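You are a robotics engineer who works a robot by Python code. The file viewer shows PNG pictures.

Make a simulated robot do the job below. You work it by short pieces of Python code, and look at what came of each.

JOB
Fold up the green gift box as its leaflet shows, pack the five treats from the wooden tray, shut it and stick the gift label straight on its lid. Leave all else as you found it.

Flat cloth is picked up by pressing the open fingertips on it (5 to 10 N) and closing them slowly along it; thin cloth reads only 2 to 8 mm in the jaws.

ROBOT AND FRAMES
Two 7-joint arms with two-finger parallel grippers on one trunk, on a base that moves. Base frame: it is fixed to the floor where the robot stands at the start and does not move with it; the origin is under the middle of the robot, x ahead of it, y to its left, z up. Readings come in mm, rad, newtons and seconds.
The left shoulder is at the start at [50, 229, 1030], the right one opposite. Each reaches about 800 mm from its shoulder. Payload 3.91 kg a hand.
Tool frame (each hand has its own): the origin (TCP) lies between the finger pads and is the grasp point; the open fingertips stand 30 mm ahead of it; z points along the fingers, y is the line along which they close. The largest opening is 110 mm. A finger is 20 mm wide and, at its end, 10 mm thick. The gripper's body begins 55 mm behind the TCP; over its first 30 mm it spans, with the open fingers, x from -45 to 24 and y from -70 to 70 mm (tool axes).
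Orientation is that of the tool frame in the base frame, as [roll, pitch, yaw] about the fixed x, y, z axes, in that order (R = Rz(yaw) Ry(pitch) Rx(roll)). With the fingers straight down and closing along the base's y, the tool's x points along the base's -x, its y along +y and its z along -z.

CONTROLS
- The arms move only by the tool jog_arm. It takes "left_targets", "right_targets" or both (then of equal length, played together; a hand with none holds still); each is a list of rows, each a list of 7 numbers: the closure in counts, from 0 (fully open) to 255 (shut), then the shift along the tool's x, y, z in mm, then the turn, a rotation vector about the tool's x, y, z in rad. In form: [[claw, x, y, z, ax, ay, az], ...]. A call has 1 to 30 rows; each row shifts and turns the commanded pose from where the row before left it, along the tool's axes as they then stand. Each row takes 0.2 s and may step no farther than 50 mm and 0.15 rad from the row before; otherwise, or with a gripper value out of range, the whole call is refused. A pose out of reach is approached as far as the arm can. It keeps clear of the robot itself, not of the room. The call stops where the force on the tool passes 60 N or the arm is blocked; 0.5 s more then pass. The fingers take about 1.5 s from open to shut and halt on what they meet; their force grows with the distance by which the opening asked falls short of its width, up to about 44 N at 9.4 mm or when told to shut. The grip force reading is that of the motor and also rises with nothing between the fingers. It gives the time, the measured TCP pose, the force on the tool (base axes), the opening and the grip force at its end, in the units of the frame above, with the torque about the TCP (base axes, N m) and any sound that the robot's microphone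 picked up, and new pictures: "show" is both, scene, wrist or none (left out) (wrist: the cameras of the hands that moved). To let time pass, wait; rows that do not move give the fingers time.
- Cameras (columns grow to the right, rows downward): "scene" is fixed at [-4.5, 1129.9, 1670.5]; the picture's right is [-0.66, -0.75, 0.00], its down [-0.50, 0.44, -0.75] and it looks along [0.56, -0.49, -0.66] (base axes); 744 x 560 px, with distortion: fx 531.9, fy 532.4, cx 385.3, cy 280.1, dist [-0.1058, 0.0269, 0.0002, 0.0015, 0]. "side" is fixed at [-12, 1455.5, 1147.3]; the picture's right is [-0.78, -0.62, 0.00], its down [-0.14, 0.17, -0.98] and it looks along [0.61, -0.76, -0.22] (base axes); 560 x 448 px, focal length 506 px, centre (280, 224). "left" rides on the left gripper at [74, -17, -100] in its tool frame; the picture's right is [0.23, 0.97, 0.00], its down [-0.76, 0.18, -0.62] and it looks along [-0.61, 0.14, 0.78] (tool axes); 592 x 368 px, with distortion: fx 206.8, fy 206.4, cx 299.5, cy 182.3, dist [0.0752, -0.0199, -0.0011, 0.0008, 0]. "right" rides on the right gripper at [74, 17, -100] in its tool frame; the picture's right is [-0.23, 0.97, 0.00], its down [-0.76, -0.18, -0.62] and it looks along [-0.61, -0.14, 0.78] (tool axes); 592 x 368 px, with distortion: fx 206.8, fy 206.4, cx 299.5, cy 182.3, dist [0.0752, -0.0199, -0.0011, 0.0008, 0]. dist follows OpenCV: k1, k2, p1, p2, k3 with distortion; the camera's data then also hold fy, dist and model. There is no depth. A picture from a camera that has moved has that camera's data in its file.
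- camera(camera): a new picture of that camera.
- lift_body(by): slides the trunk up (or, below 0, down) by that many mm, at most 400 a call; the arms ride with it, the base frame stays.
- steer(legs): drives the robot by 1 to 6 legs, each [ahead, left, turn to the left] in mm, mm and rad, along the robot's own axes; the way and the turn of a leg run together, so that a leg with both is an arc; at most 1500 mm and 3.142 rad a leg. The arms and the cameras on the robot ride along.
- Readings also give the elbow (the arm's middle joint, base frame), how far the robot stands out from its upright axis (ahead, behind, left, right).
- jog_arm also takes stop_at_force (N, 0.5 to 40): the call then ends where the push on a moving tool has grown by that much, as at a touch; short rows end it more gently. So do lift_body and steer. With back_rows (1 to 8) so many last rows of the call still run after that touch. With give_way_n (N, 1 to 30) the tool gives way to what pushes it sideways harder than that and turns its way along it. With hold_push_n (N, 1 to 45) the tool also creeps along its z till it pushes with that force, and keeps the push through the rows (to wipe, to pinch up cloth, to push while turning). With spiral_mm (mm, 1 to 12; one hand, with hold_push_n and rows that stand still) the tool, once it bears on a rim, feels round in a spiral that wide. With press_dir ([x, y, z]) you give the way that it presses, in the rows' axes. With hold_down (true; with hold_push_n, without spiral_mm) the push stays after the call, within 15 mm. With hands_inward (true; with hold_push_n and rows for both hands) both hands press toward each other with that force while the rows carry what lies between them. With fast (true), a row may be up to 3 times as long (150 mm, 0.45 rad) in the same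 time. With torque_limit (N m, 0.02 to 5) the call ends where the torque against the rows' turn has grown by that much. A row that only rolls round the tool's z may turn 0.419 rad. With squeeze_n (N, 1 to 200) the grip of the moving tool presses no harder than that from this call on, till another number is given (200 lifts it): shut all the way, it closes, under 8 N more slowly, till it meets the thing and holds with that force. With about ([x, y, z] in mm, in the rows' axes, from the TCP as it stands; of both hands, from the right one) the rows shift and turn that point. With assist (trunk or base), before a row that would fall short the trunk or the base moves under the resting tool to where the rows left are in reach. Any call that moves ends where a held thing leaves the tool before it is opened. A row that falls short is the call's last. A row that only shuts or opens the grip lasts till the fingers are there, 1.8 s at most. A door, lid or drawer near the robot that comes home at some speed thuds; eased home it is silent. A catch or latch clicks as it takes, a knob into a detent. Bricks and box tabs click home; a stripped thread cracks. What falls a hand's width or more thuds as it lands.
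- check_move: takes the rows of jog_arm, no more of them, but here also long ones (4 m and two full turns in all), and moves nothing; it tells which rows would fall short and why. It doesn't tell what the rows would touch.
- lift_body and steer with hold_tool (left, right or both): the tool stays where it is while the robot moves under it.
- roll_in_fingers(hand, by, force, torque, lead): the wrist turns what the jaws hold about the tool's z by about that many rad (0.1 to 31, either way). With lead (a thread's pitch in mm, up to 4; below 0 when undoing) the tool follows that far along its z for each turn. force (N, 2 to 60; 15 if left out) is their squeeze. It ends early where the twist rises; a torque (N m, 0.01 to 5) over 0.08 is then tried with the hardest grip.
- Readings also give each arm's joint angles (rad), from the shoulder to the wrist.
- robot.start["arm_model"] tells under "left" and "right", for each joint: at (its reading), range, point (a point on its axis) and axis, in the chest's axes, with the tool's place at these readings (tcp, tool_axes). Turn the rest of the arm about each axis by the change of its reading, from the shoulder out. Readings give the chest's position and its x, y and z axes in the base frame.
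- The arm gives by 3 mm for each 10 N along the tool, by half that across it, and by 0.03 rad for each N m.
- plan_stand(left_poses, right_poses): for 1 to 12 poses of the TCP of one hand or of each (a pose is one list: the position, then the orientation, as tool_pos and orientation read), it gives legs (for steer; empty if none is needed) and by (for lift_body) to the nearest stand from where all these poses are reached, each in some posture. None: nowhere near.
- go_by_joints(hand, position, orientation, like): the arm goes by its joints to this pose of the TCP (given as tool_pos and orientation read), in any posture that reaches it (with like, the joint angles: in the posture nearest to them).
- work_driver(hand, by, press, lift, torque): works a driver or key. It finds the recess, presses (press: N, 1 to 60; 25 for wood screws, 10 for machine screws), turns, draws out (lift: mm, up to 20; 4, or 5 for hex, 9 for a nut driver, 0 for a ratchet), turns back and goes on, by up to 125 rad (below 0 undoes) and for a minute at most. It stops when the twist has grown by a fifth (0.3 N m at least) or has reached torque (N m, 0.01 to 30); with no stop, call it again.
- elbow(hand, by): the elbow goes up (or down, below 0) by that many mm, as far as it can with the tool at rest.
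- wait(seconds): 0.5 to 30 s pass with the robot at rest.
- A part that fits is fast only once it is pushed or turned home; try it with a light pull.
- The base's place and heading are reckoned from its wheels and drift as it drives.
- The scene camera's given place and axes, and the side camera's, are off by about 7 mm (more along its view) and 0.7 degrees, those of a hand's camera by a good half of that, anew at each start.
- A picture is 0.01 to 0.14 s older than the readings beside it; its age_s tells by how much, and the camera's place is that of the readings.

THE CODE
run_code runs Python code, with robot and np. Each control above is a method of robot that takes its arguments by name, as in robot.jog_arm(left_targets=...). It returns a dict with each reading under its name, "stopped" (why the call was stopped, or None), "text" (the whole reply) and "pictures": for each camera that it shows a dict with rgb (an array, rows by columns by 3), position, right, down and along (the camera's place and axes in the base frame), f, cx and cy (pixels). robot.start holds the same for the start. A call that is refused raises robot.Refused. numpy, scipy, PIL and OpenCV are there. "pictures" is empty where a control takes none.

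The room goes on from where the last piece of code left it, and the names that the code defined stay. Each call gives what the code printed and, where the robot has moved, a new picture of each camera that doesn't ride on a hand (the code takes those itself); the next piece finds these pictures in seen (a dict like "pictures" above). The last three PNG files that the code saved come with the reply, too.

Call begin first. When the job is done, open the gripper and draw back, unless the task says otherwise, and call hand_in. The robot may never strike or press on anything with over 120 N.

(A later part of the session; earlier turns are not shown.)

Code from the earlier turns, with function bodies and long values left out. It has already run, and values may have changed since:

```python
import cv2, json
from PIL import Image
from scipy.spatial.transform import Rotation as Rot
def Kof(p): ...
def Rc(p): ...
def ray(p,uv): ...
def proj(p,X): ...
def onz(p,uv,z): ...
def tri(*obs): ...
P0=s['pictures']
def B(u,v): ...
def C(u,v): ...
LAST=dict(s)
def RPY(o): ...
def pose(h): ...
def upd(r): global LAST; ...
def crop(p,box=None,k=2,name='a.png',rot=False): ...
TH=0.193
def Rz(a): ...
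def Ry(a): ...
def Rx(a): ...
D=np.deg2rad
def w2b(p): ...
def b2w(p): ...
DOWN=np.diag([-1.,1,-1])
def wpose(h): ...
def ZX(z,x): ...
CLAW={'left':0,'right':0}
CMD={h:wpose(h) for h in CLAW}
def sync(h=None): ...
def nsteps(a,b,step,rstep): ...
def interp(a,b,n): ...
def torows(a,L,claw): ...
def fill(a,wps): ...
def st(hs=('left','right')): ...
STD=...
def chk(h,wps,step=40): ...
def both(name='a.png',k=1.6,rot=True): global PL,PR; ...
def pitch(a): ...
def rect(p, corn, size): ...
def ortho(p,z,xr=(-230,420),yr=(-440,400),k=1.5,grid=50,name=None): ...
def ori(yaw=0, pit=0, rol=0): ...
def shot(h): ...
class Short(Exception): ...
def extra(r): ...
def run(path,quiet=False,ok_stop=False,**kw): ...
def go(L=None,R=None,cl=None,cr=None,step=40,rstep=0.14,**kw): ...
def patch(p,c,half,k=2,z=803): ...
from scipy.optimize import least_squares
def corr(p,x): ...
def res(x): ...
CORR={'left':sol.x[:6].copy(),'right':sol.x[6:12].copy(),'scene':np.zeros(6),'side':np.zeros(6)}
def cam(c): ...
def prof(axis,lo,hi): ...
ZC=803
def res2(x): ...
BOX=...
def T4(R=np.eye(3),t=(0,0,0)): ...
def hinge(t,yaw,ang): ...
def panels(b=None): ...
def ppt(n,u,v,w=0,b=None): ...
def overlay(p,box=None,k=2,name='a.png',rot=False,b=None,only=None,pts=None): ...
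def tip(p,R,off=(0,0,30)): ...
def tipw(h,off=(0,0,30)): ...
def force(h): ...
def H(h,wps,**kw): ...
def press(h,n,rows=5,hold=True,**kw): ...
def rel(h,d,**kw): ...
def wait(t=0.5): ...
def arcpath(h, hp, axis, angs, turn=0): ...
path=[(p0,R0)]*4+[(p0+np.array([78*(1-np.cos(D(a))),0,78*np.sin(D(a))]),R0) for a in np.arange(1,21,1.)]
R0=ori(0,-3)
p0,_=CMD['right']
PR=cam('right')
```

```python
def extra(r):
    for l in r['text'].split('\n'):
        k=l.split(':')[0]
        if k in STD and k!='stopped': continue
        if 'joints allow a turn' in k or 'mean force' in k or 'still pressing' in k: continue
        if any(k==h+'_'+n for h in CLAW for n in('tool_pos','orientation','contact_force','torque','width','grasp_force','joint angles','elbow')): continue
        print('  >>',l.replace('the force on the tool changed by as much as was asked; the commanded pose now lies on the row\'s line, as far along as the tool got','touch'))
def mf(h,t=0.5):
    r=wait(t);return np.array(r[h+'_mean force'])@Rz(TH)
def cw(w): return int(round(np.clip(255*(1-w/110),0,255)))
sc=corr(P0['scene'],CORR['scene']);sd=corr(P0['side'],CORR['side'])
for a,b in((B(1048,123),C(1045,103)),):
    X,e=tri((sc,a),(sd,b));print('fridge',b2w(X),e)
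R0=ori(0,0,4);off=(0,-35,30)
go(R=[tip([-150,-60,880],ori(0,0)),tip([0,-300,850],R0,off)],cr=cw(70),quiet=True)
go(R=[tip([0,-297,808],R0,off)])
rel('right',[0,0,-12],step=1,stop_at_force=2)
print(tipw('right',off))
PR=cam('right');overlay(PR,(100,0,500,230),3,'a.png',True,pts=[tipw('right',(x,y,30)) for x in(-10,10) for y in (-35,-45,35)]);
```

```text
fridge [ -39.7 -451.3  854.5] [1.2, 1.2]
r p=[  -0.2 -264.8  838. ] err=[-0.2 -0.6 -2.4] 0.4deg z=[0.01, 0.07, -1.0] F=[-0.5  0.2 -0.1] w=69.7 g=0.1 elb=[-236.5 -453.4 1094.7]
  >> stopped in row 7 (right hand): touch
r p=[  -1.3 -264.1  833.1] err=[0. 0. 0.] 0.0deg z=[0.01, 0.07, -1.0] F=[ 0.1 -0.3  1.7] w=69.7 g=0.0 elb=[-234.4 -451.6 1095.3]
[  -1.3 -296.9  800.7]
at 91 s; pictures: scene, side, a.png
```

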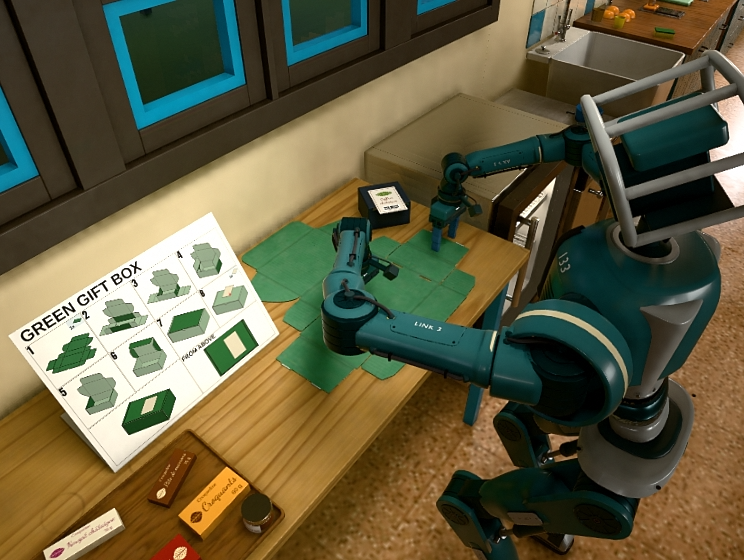

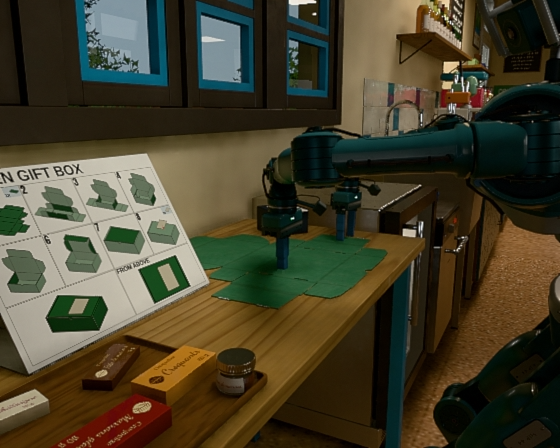

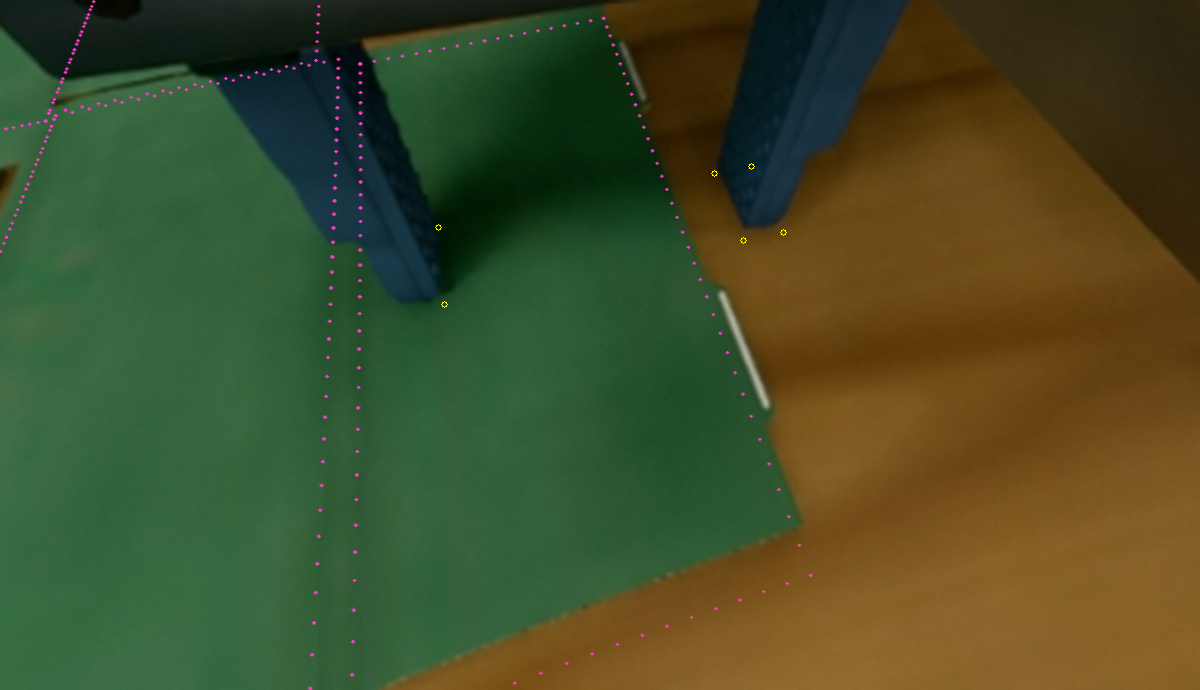

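```python
rel('right',[0,20,0.3],step=1,stop_at_force=4)
c0=tipw('right',off);print(c0)
path=[tip(c0+[0,1.5,0],R0,off)]*2
for i in range(1,13):
    h=2.5*i
    path.append(tip(c0+[0,2.0+h*h/2/130+0.06*h,h],ori(0,0,4+2.2*i),off))
run({'right':path})
print(tipw('right',off),mf('right'),force('left'))
PR=cam('right');overlay(PR,(100,0,500,230),3,'a.png',True);
overlay(cam('side'),(170,150,440,330),4,'b.png');
```

```text
>> stopped in row 16 (right hand): touch
r p=[  -0.7 -250.3  832.9] err=[0. 0. 0.] 0.0deg z=[0.01, 0.07, -1.0] F=[ 0. -3.  1.] w=70.5 g=0.9 elb=[-227.7 -442.7 1090.8]
[  -0.7 -283.   800.5]
r p=[  -0.9 -262.   875.3] err=[-0.2 -1.3  1.2] 0.4deg z=[0.0, 0.51, -0.86] F=[ 0.6 -0.1  0.3] w=69.9 g=0.1 elb=[-268.4 -483.7 1075.3]
[  -0.9 -276.8  831.6] [-0.2 -0.2 -0.3] [-0.3  1.9 15.2]
at 98 s; pictures: scene, side, a.png, b.png
```

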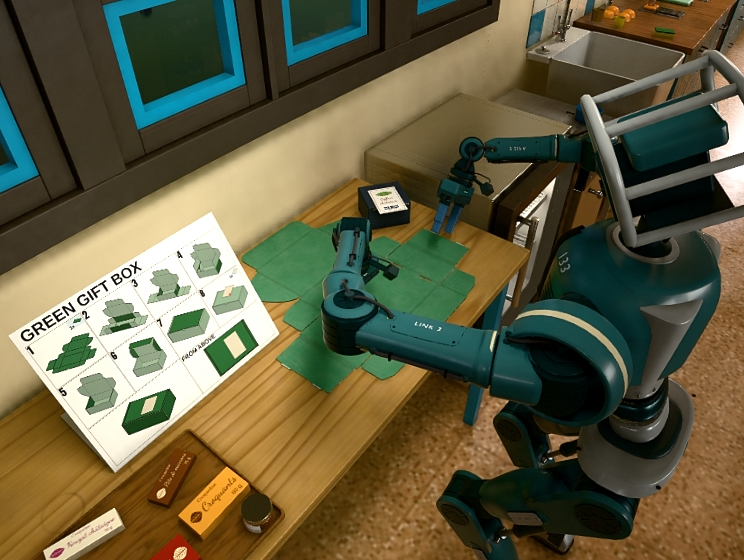

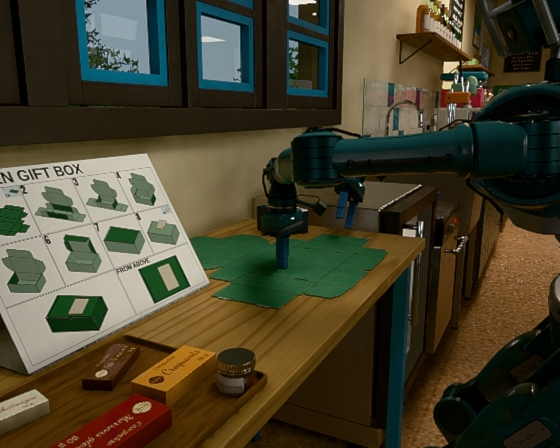

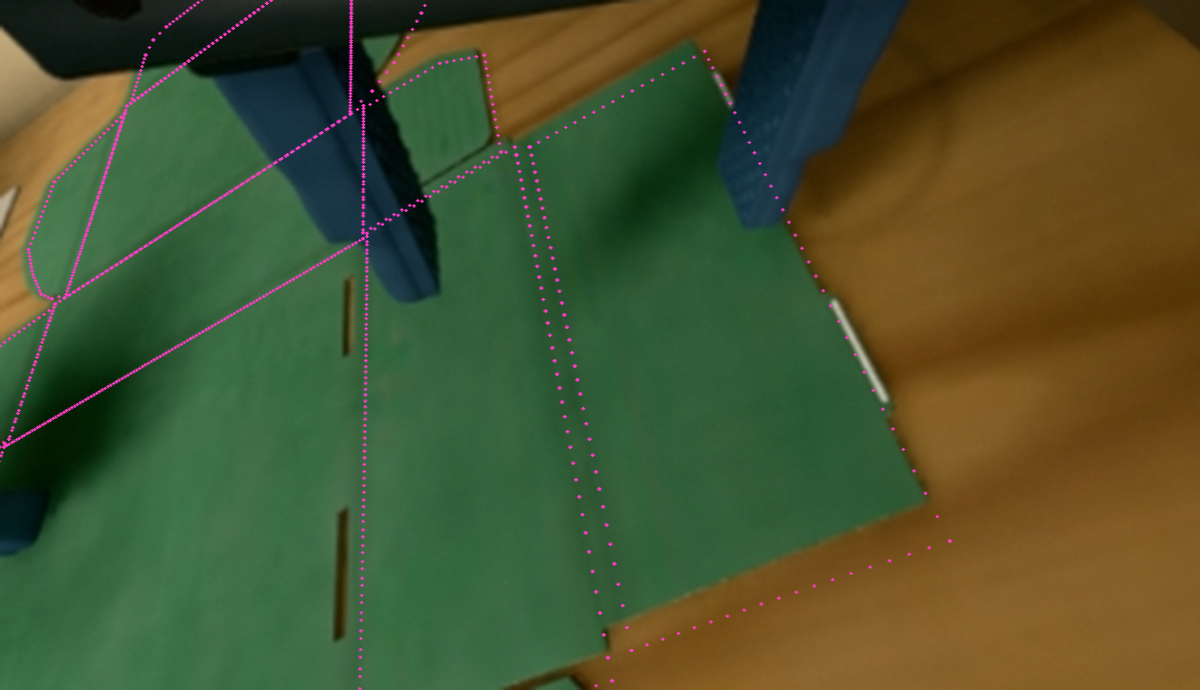

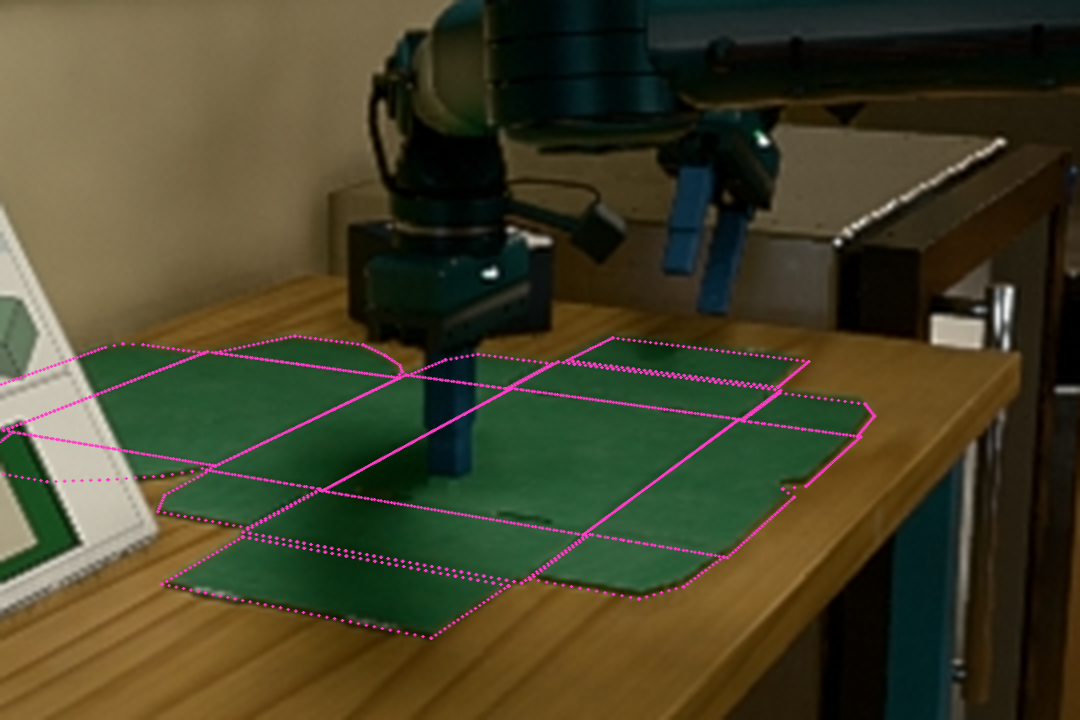

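```python
R0=ori(0,0,2.5)
go(R=[tip([5,-297,830],R0,off),tip([5,-294,806],R0,off)],quiet=True)
rel('right',[0,0,-12],step=1,stop_at_force=2,quiet=True);print(tipw('right',off))
rel('right',[0,16,0.],step=1,stop_at_force=5)
print(tipw('right',off),mf('right'))
ims=[overlay(cam('right'),(180,20,330,170),3,None,True)]
for dz in (0,2,2,3,3):
    p0=CMD['right'][0];Rr=CMD['right'][1]
    run({'right':[(p0,Rr)]+[(p0+[0,0,dz*f],Rr) for f in(.5,1)]},hold_push_n=5,press_dir=[float(v) for v in Rr.T@[0,1,0]],quiet=True)
    print(tipw('right',off),force('right'),LAST['right_width'])
    ims.append(overlay(cam('right'),(180,20,330,170),3,None,True))
Image.fromarray(np.vstack([np.hstack(ims[:3]),np.hstack(ims[3:])])).save('a.png')
```

```text
>> stopped in row 8 (right hand): touch
[   4.8 -295.3  800.5]
  >> stopped in row 15 (right hand): touch
r p=[   5.3 -249.7  833.1] err=[0. 0. 0.] 0.0deg z=[-0.0, 0.04, -1.0] F=[-0.9 -2.5 -0.4] w=70.1 g=1.2 elb=[-223.7 -438.7 1091.9]
[   5.  -283.4  801.7] [-0.2 -2.6 -0.2]
[   5.  -283.2  801.3] [-0.4 -4.6  0.7] 70.4
[   5.5 -284.   803.6] [-0.1 -4.6  0.3] 70.5
[   4.5 -282.6  803.8] [-1.7 -5.3  0.4] 70.5
[   4.8 -282.7  808.1] [-1.6 -4.8  0.1] 70.5
[   5.  -283.5  810.1] [-0.  -3.8 -0.4] 70.4
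at 110 s; pictures: scene, side, a.png
```

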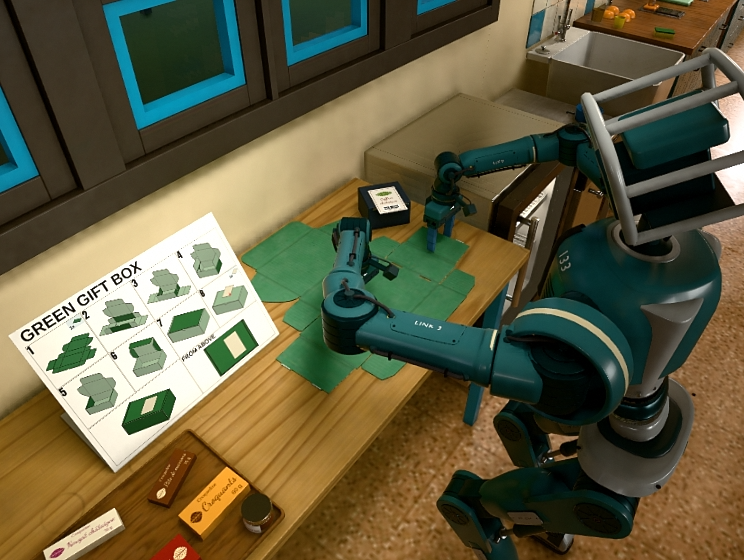

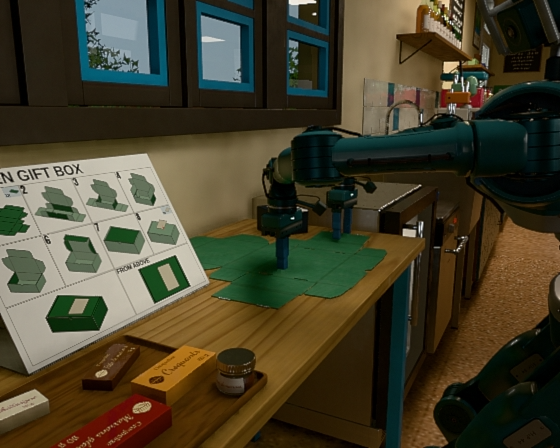

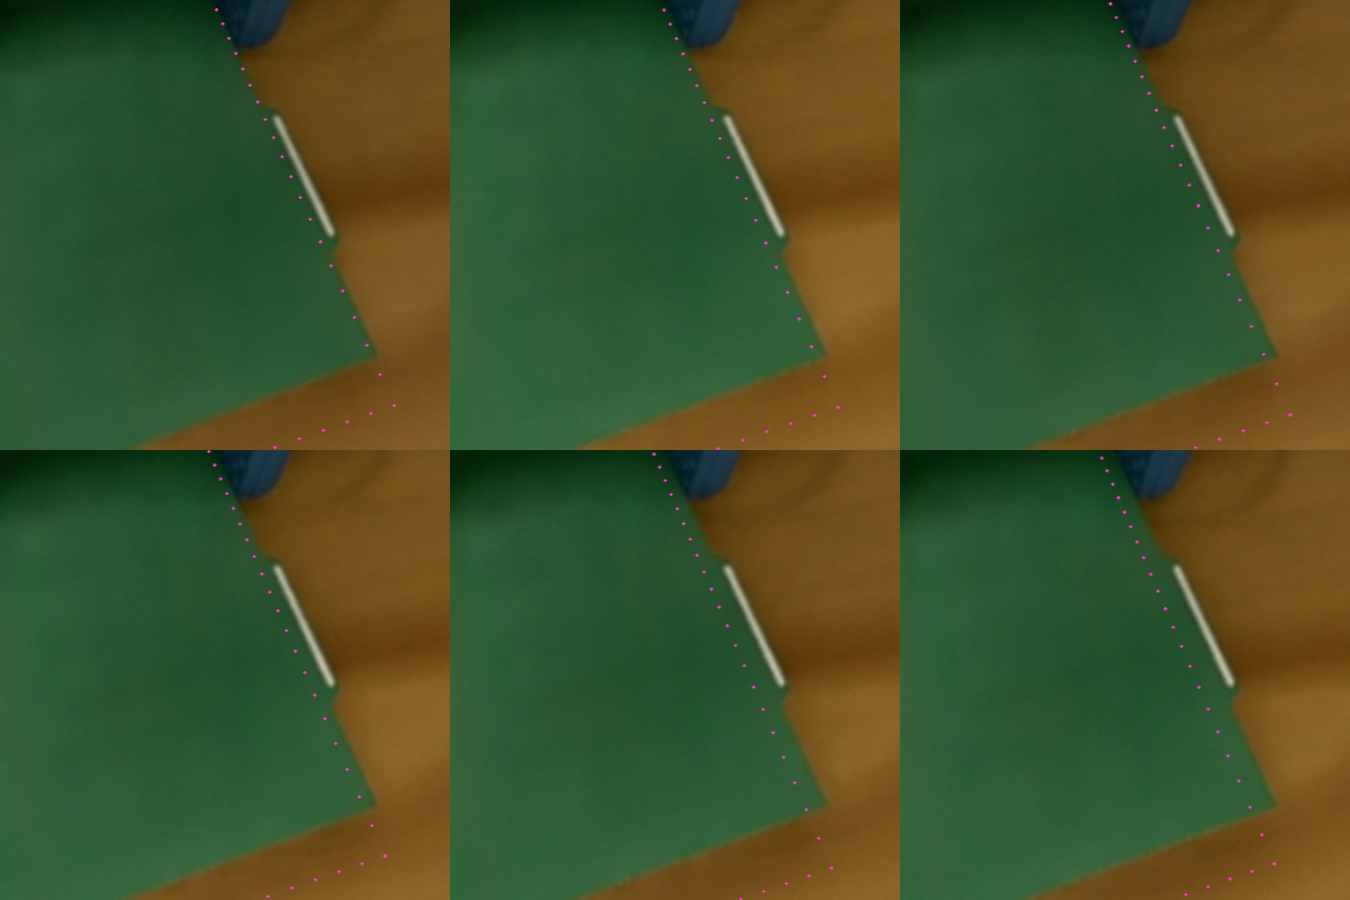

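```python
def pushpath(h,path,n,d,**kw):
    Rr=CMD[h][1];return run({h:path},hold_push_n=n,press_dir=[float(v) for v in Rr.T@np.array(d,float)],**kw)
for k in range(3):
    c=tipw('right',off);Rr=CMD['right'][1]
    pushpath('right',[tip(c+np.array([0,0.8*(k+1),7])*f,Rx(D(10*f))@Rr,off) for f in np.linspace(.125,1,8)],4,[0,1,0.1],quiet=True)
    print(tipw('right',off),force('right'),LAST['right_width'])
    if force('right')[1]>-1.5: break
PR=cam('right');overlay(PR,(100,0,500,230),3,'a.png',True);
overlay(cam('side'),(170,150,440,330),4,'b.png');
```

```text
[   5.4 -282.9  818.2] [-0.1 -3.6  0.4] 70.5
[   3.2 -280.5  825.7] [-0.6 -4.3  1. ] 70.4
[   5.3 -278.6  832.1] [-1.4 -5.9  1.1] 70.4
at 117 s; pictures: scene, side, a.png, b.png
```

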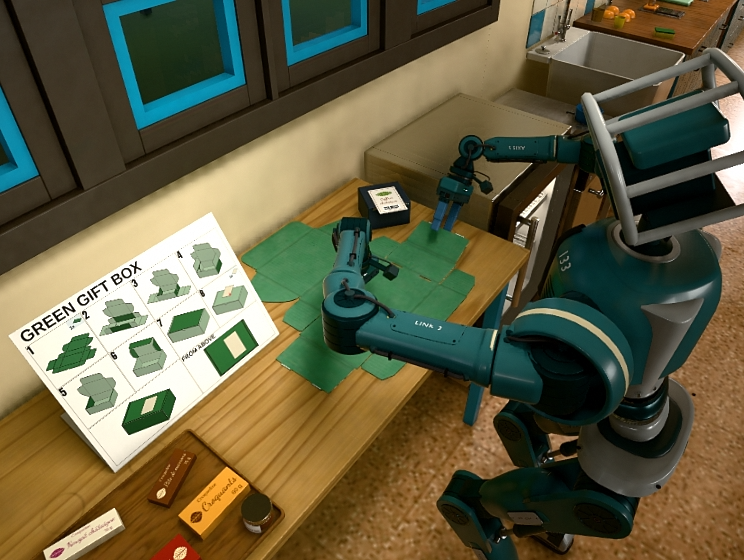

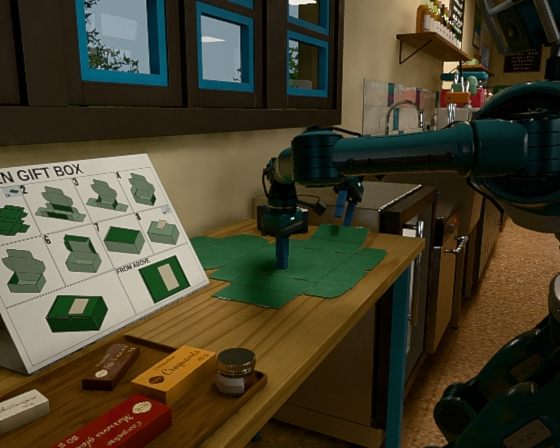

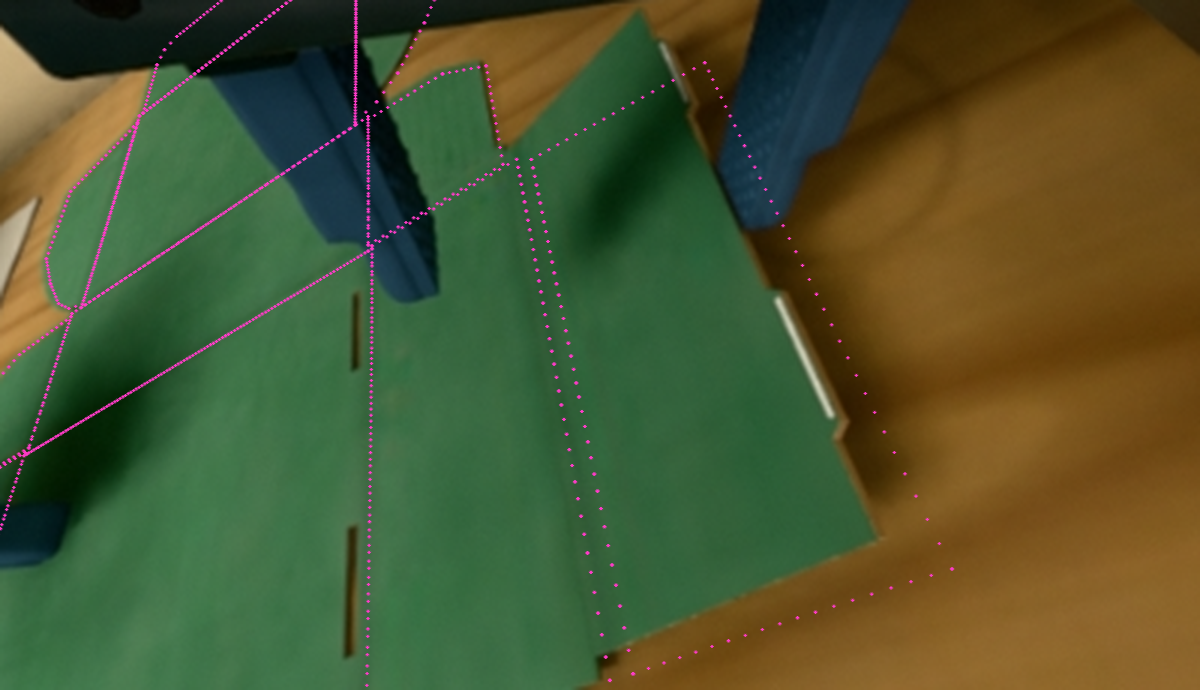

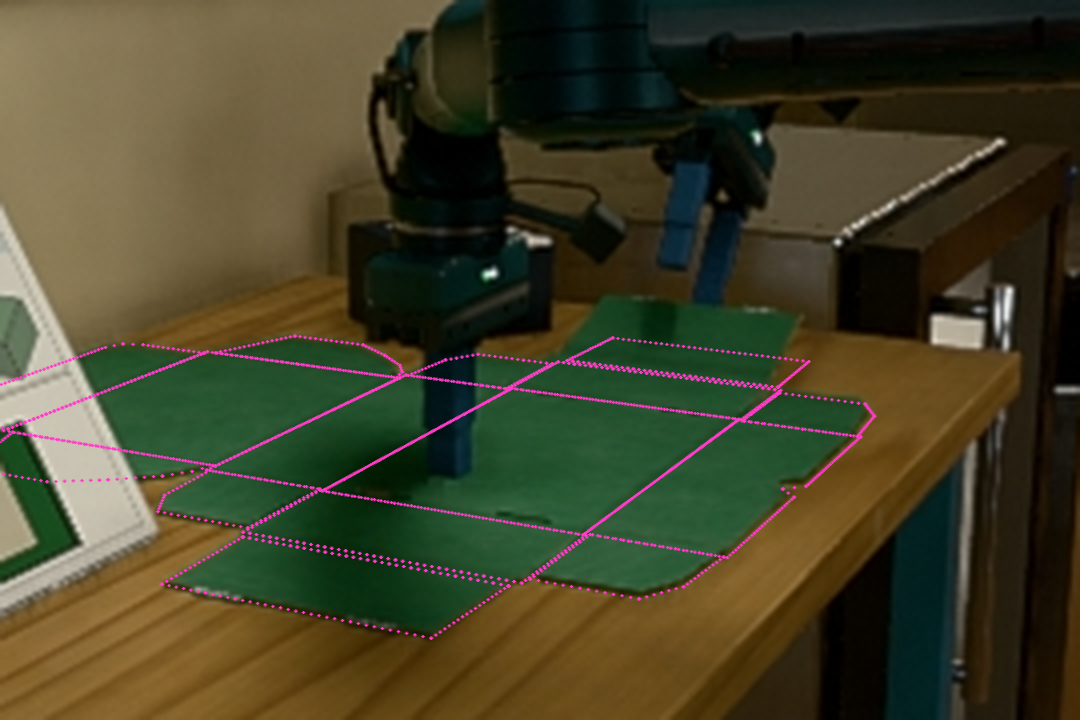

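```python
hp=np.array([5,-204.5,801.])
for k in range(5):
    c=tipw('right',off);Rr=CMD['right'][1];v=c-hp
    path=[tip(hp+Rx(-D(10*f))@v,Rx(-D(7*f))@Rr,off) for f in np.linspace(.125,1,8)]
    d=-(Rx(-D(2))@v);d[0]=0;d/=np.linalg.norm(d)
    pushpath('right',path,4,d,quiet=True)
    v=tipw('right',off)-hp
    print(tipw('right',off),np.rad2deg(np.arctan2(v[2],-v[1])),np.linalg.norm(v),force('right'))
    if np.linalg.norm(force('right'))<1.5: break
overlay(cam('side'),(170,150,440,330),4,'b.png');
PR=cam('right');overlay(PR,(100,0,500,230),3,'a.png',True);
```

```text
[   5.5 -274.4  846.4] 33.02483759469009 83.35185457643145 [-0.5 -3.6  1.6]
[   3.3 -268.7  858.5] 41.88421181947637 86.19323573077187 [-1.1 -3.4  0.6]
[   4.9 -257.9  870.9] 52.60417514918974 88.00318165249321 [-0.5 -3.7  1.8]
[   5.8 -243.8  878.2] 63.001284421173935 86.59401659208206 [-0.2  0.  -0.8]
at 125 s; pictures: scene, side, b.png, a.png
```

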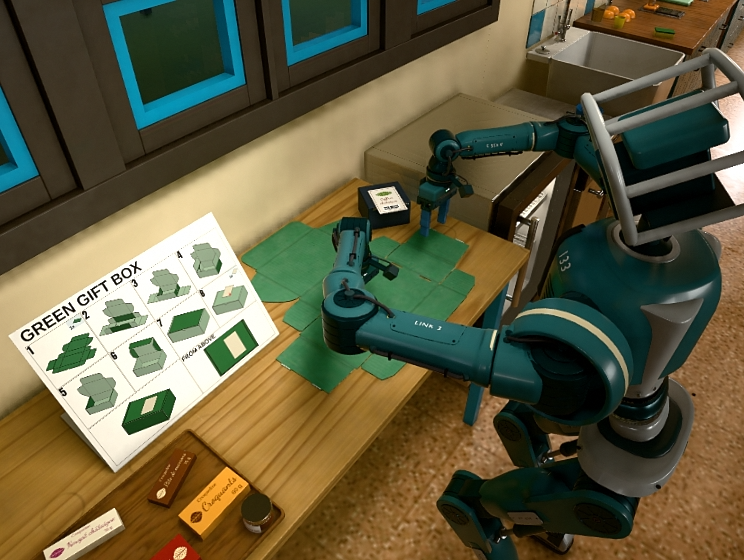

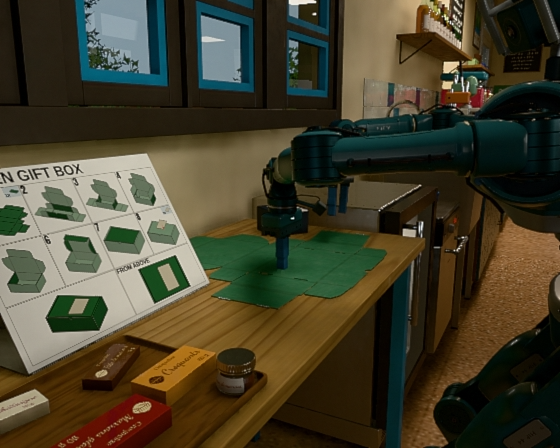

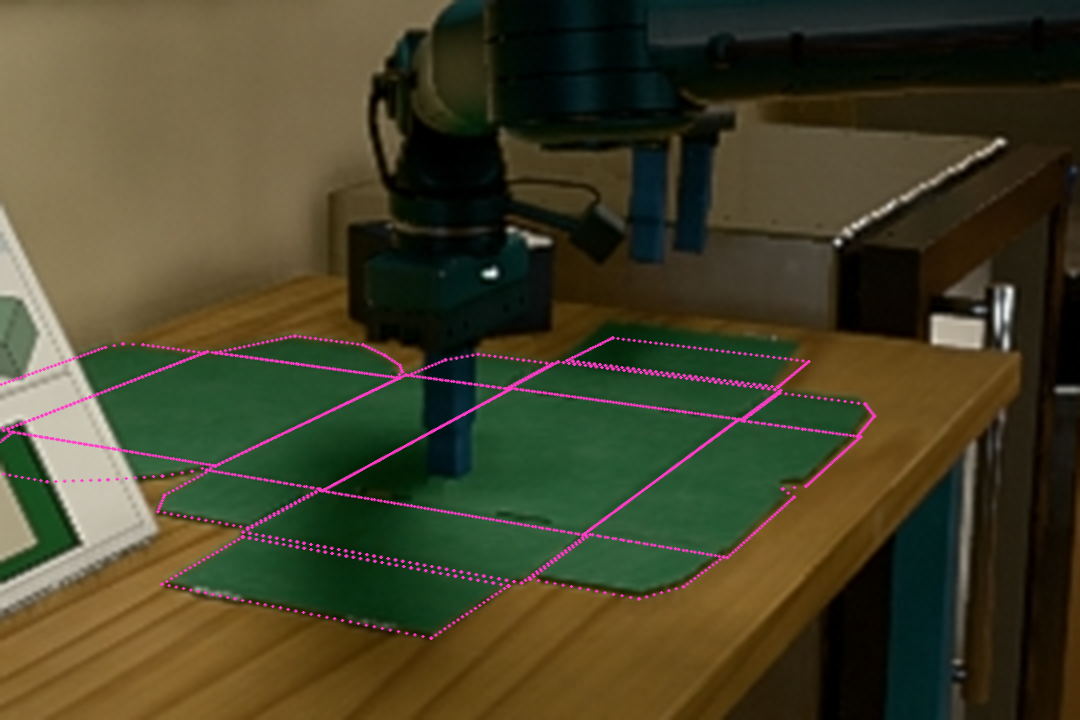

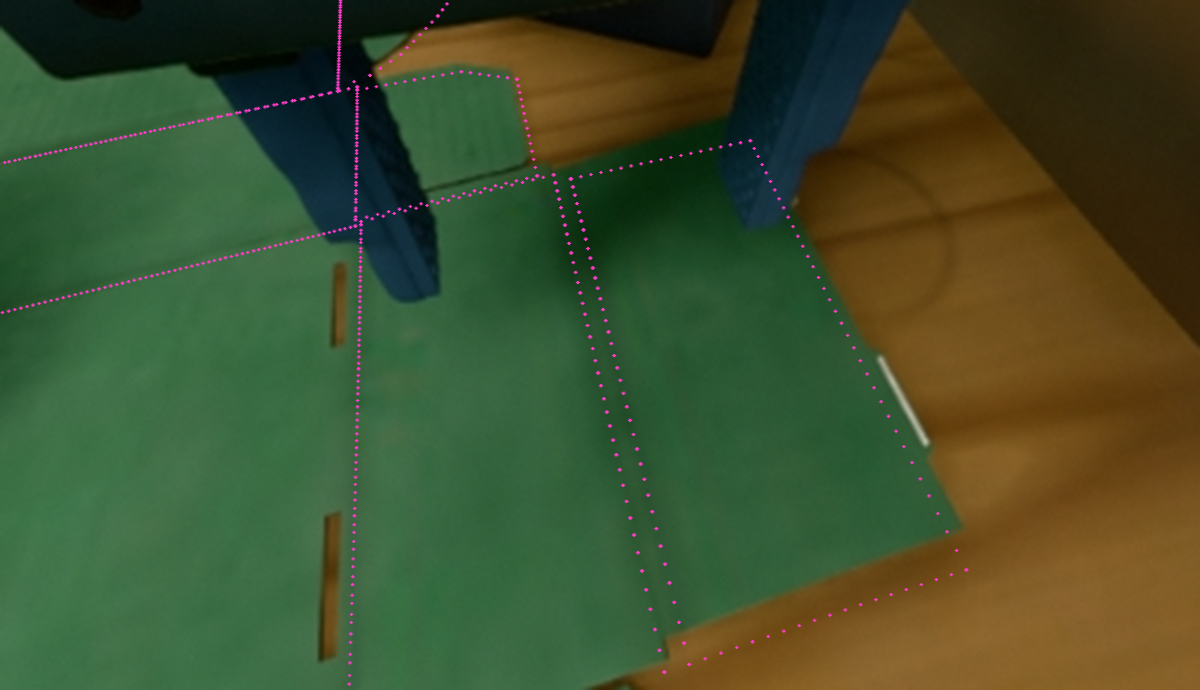

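```python
SLOTS=[(42,116.3),(-42,116.3),(42,-116.3),(-42,-116.3)]
def fitpose(pics,half=22,show=True):
    A=[];Bq=[]
    for p in pics:
        for sxy in SLOTS:
            c=ppt('base',*sxy)[:2]
            im=ortho(p,801.3,(c[0]-half-16,c[0]+half+16),(c[1]-half,c[1]+half),3,0).astype(np.float32)
            g=(im[...,0]-im[...,1])/(im.sum(2)+20);m=(g>np.median(g)+0.12)&(g>-0.03)
            n,lab,stt,cen=cv2.connectedComponentsWithStats(m.astype(np.uint8))
            best=[i for i in range(1,n) if 80<stt[i,3]<112 and stt[i,2]<32 and stt[i,4]>250]
            if len(best)==1:
                i=best[0];q=(c[0]+half+16-(stt[i,1]+stt[i,3]/2-.5)/3,c[1]+half-cen[i][0]/3);A.append(sxy);Bq.append(q)
    if len(A)<2: print('slots found',len(A));return
    A=np.array(A);Bq=np.array(Bq)
    f=lambda x:(A@Rz(D(x[2]))[:2,:2].T+x[:2]-Bq).ravel()
    so=least_squares(f,BOX['pose']);BOX['pose']=list(so.x)
    print('box pose',np.round(so.x,2).tolist(),'n',len(A),'res',np.abs(so.fun).max().round(1))
def bx(p):
    p=np.array(p,float);return Rz(D(BOX['pose'][2]))@p+[BOX['pose'][0],BOX['pose'][1],ZC-1]
def bori(yaw=0,pit=0,rol=0): return ori(yaw+BOX['pose'][2],pit,rol)
def views(name='b.png'):
    a=overlay(cam('scene'),(230,130,560,430),3,None);b=overlay(cam('side'),(190,120,470,340),3.535,None)
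    Image.fromarray(np.vstack([a,b[:,:a.shape[1]]])).save(name)
go(R=[tip([-120,-260,930],ori(0,0))],quiet=True)
rel('left',[0,0,25],quiet=True);go(L=[tip([20,20,830],DOWN)]*6+[tip([20,20,808],DOWN)],cl=cw(100),quiet=True)
press('left',8,hold=False)
p0,Rr=CMD['left'];run({'left':[(p0+[-65*f,0,0],Rr) for f in np.linspace(.05,1,20)]},hold_push_n=8)
press('left',18)
BOX['pose']=[-63,0,1];BOX['iR']=8
PL=cam('left');PR=cam('right');fitpose([PL,PR]);views()
```

```text
l p=[ 20.3  19.2 832.9] err=[0. 0. 0.] 0.0deg z=[0.0, 0.0, -1.0] F=[ 0.1 -0.7  7.8] w=100.4 g=0.0 elb=[-147.2  267.1 1064.3]
l p=[-44.1  19.5 832.7] err=[0. 0. 0.] 0.0deg z=[0.0, 0.0, -1.0] F=[ 3.6 -0.5  7.4] w=100.4 g=0.0 elb=[-155.2  296.7 1065.7]
l p=[-44.5  19.6 832.6] err=[0. 0. 0.] 0.0deg z=[0.01, -0.0, -1.0] F=[ 4.3  2.  17. ] w=100.4 g=0.1 elb=[-155.2  296.7 1065.7]
slots found 0
Traceback (most recent call last):
  File "code24", line 31, in <module>
    PL=cam('left');PR=cam('right');fitpose([PL,PR]);views()
                                                    ~~~~~^^
  File "code24", line 24, in views
    Image.fromarray(np.vstack([a,b[:,:a.shape[1]]])).save(name)
                    ~~~~~~~~~^^^^^^^^^^^^^^^^^^^^^^
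ValueError: all the input array dimensions except for the concatenation axis must match exactly, but along dimension 1, the array at index 0 has size 990 and the array at index 1 has size 989
at 136 s; pictures: scene, side
```

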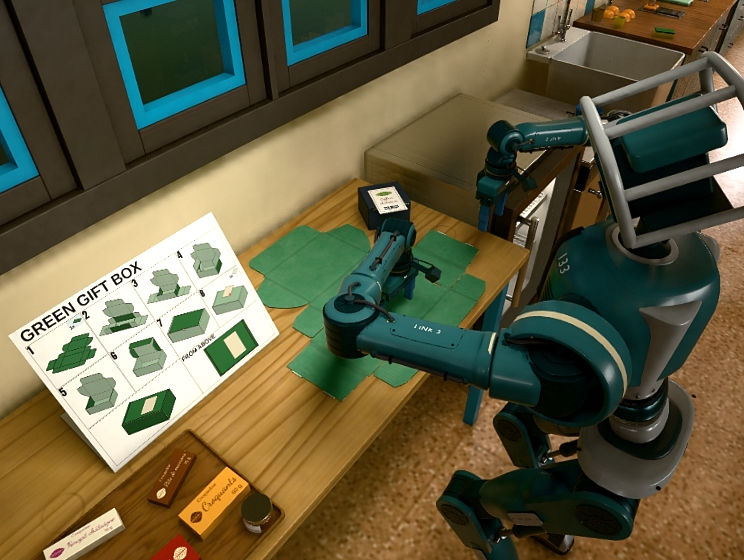

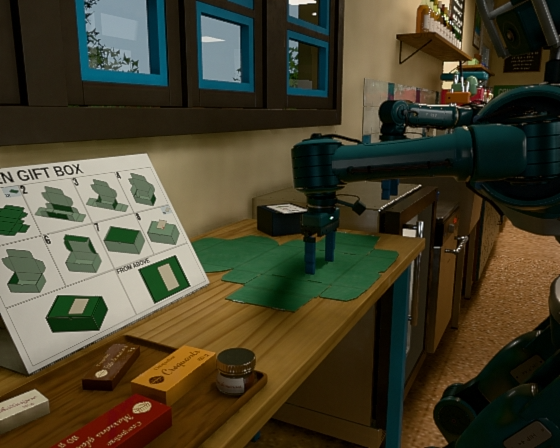

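```python
def views(name='b.png',m=True):
    global PS,PD
    PS=cam('scene');PD=cam('side');o=None if m else []
    a=overlay(PS,(240,120,570,420),3,None,only=o);b=overlay(PD,(190,120,470,330),3.54,None,only=o)
    Image.fromarray(np.vstack([a,b[:,:a.shape[1]]])).save(name)
views()
a=ortho(PL,801.5,(-240,100),(-320,320),1.8);b=ortho(PR,801.5,(-240,100),(-320,320),1.8)
Image.fromarray(np.vstack([a,b])).save('a.png')
```

```text
at 136 s; pictures: b.png, a.png
```

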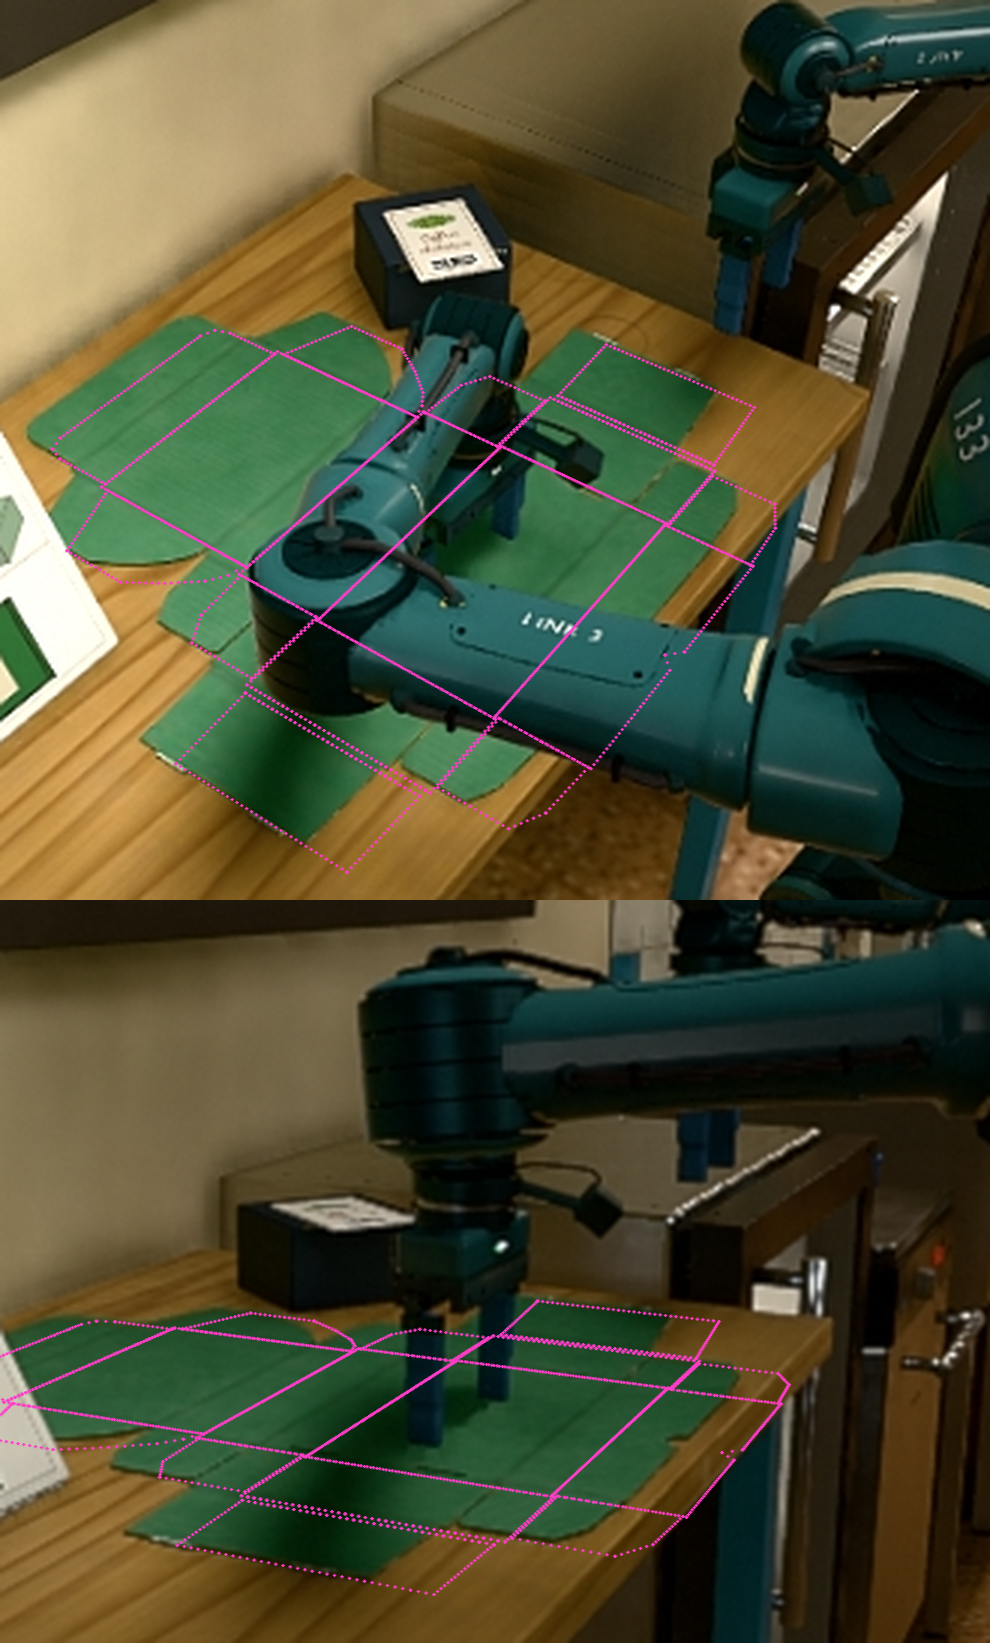

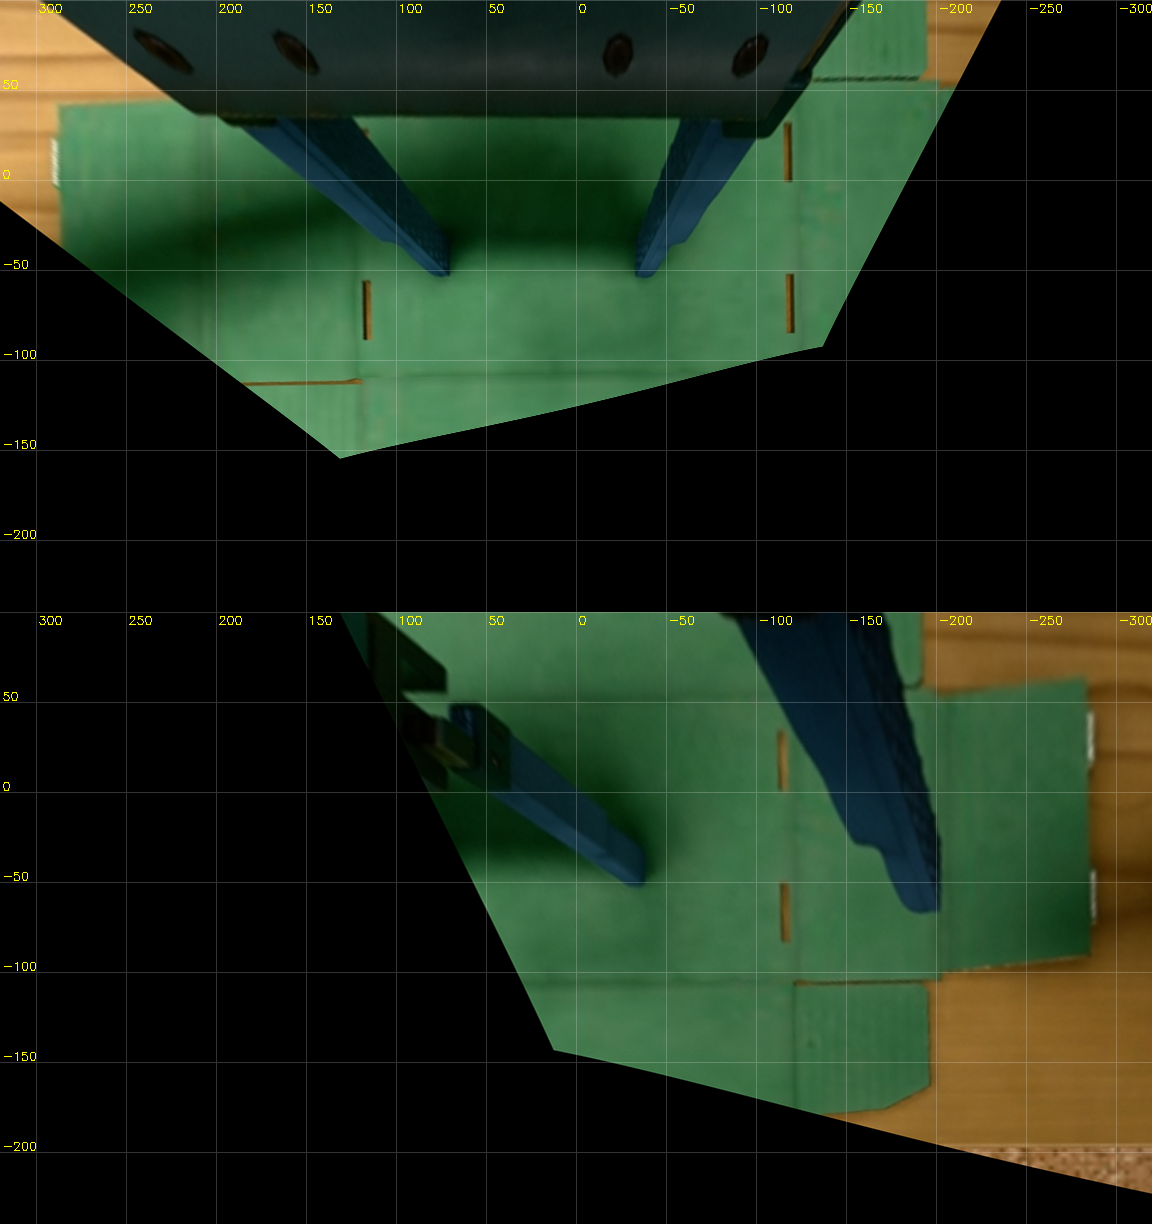

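```python
BOX['pose']=[-28,-1,1];fitpose([PL,PR])
p0,Rr=CMD['left'];run({'left':[(p0+[-40*f,0,0],Rr) for f in np.linspace(.05,1,20)]},hold_push_n=18)
PL=cam('left');PR=cam('right')
a=ortho(PL,801.5,(-240,100),(-320,320),1.8);b=ortho(PR,801.5,(-240,100),(-320,320),1.8)
Image.fromarray(np.vstack([a,b])).save('a.png')
```

```text
box pose [-27.65, -0.22, 1.12] n 5 res 1.7
l p=[-82.3  19.2 833.1] err=[0. 0. 0.] 0.0deg z=[0.01, -0.0, -1.0] F=[ 7.1  0.4 18.2] w=100.4 g=0.1 elb=[-154.9  308.7 1058.7]
at 140 s; pictures: scene, side, a.png
```

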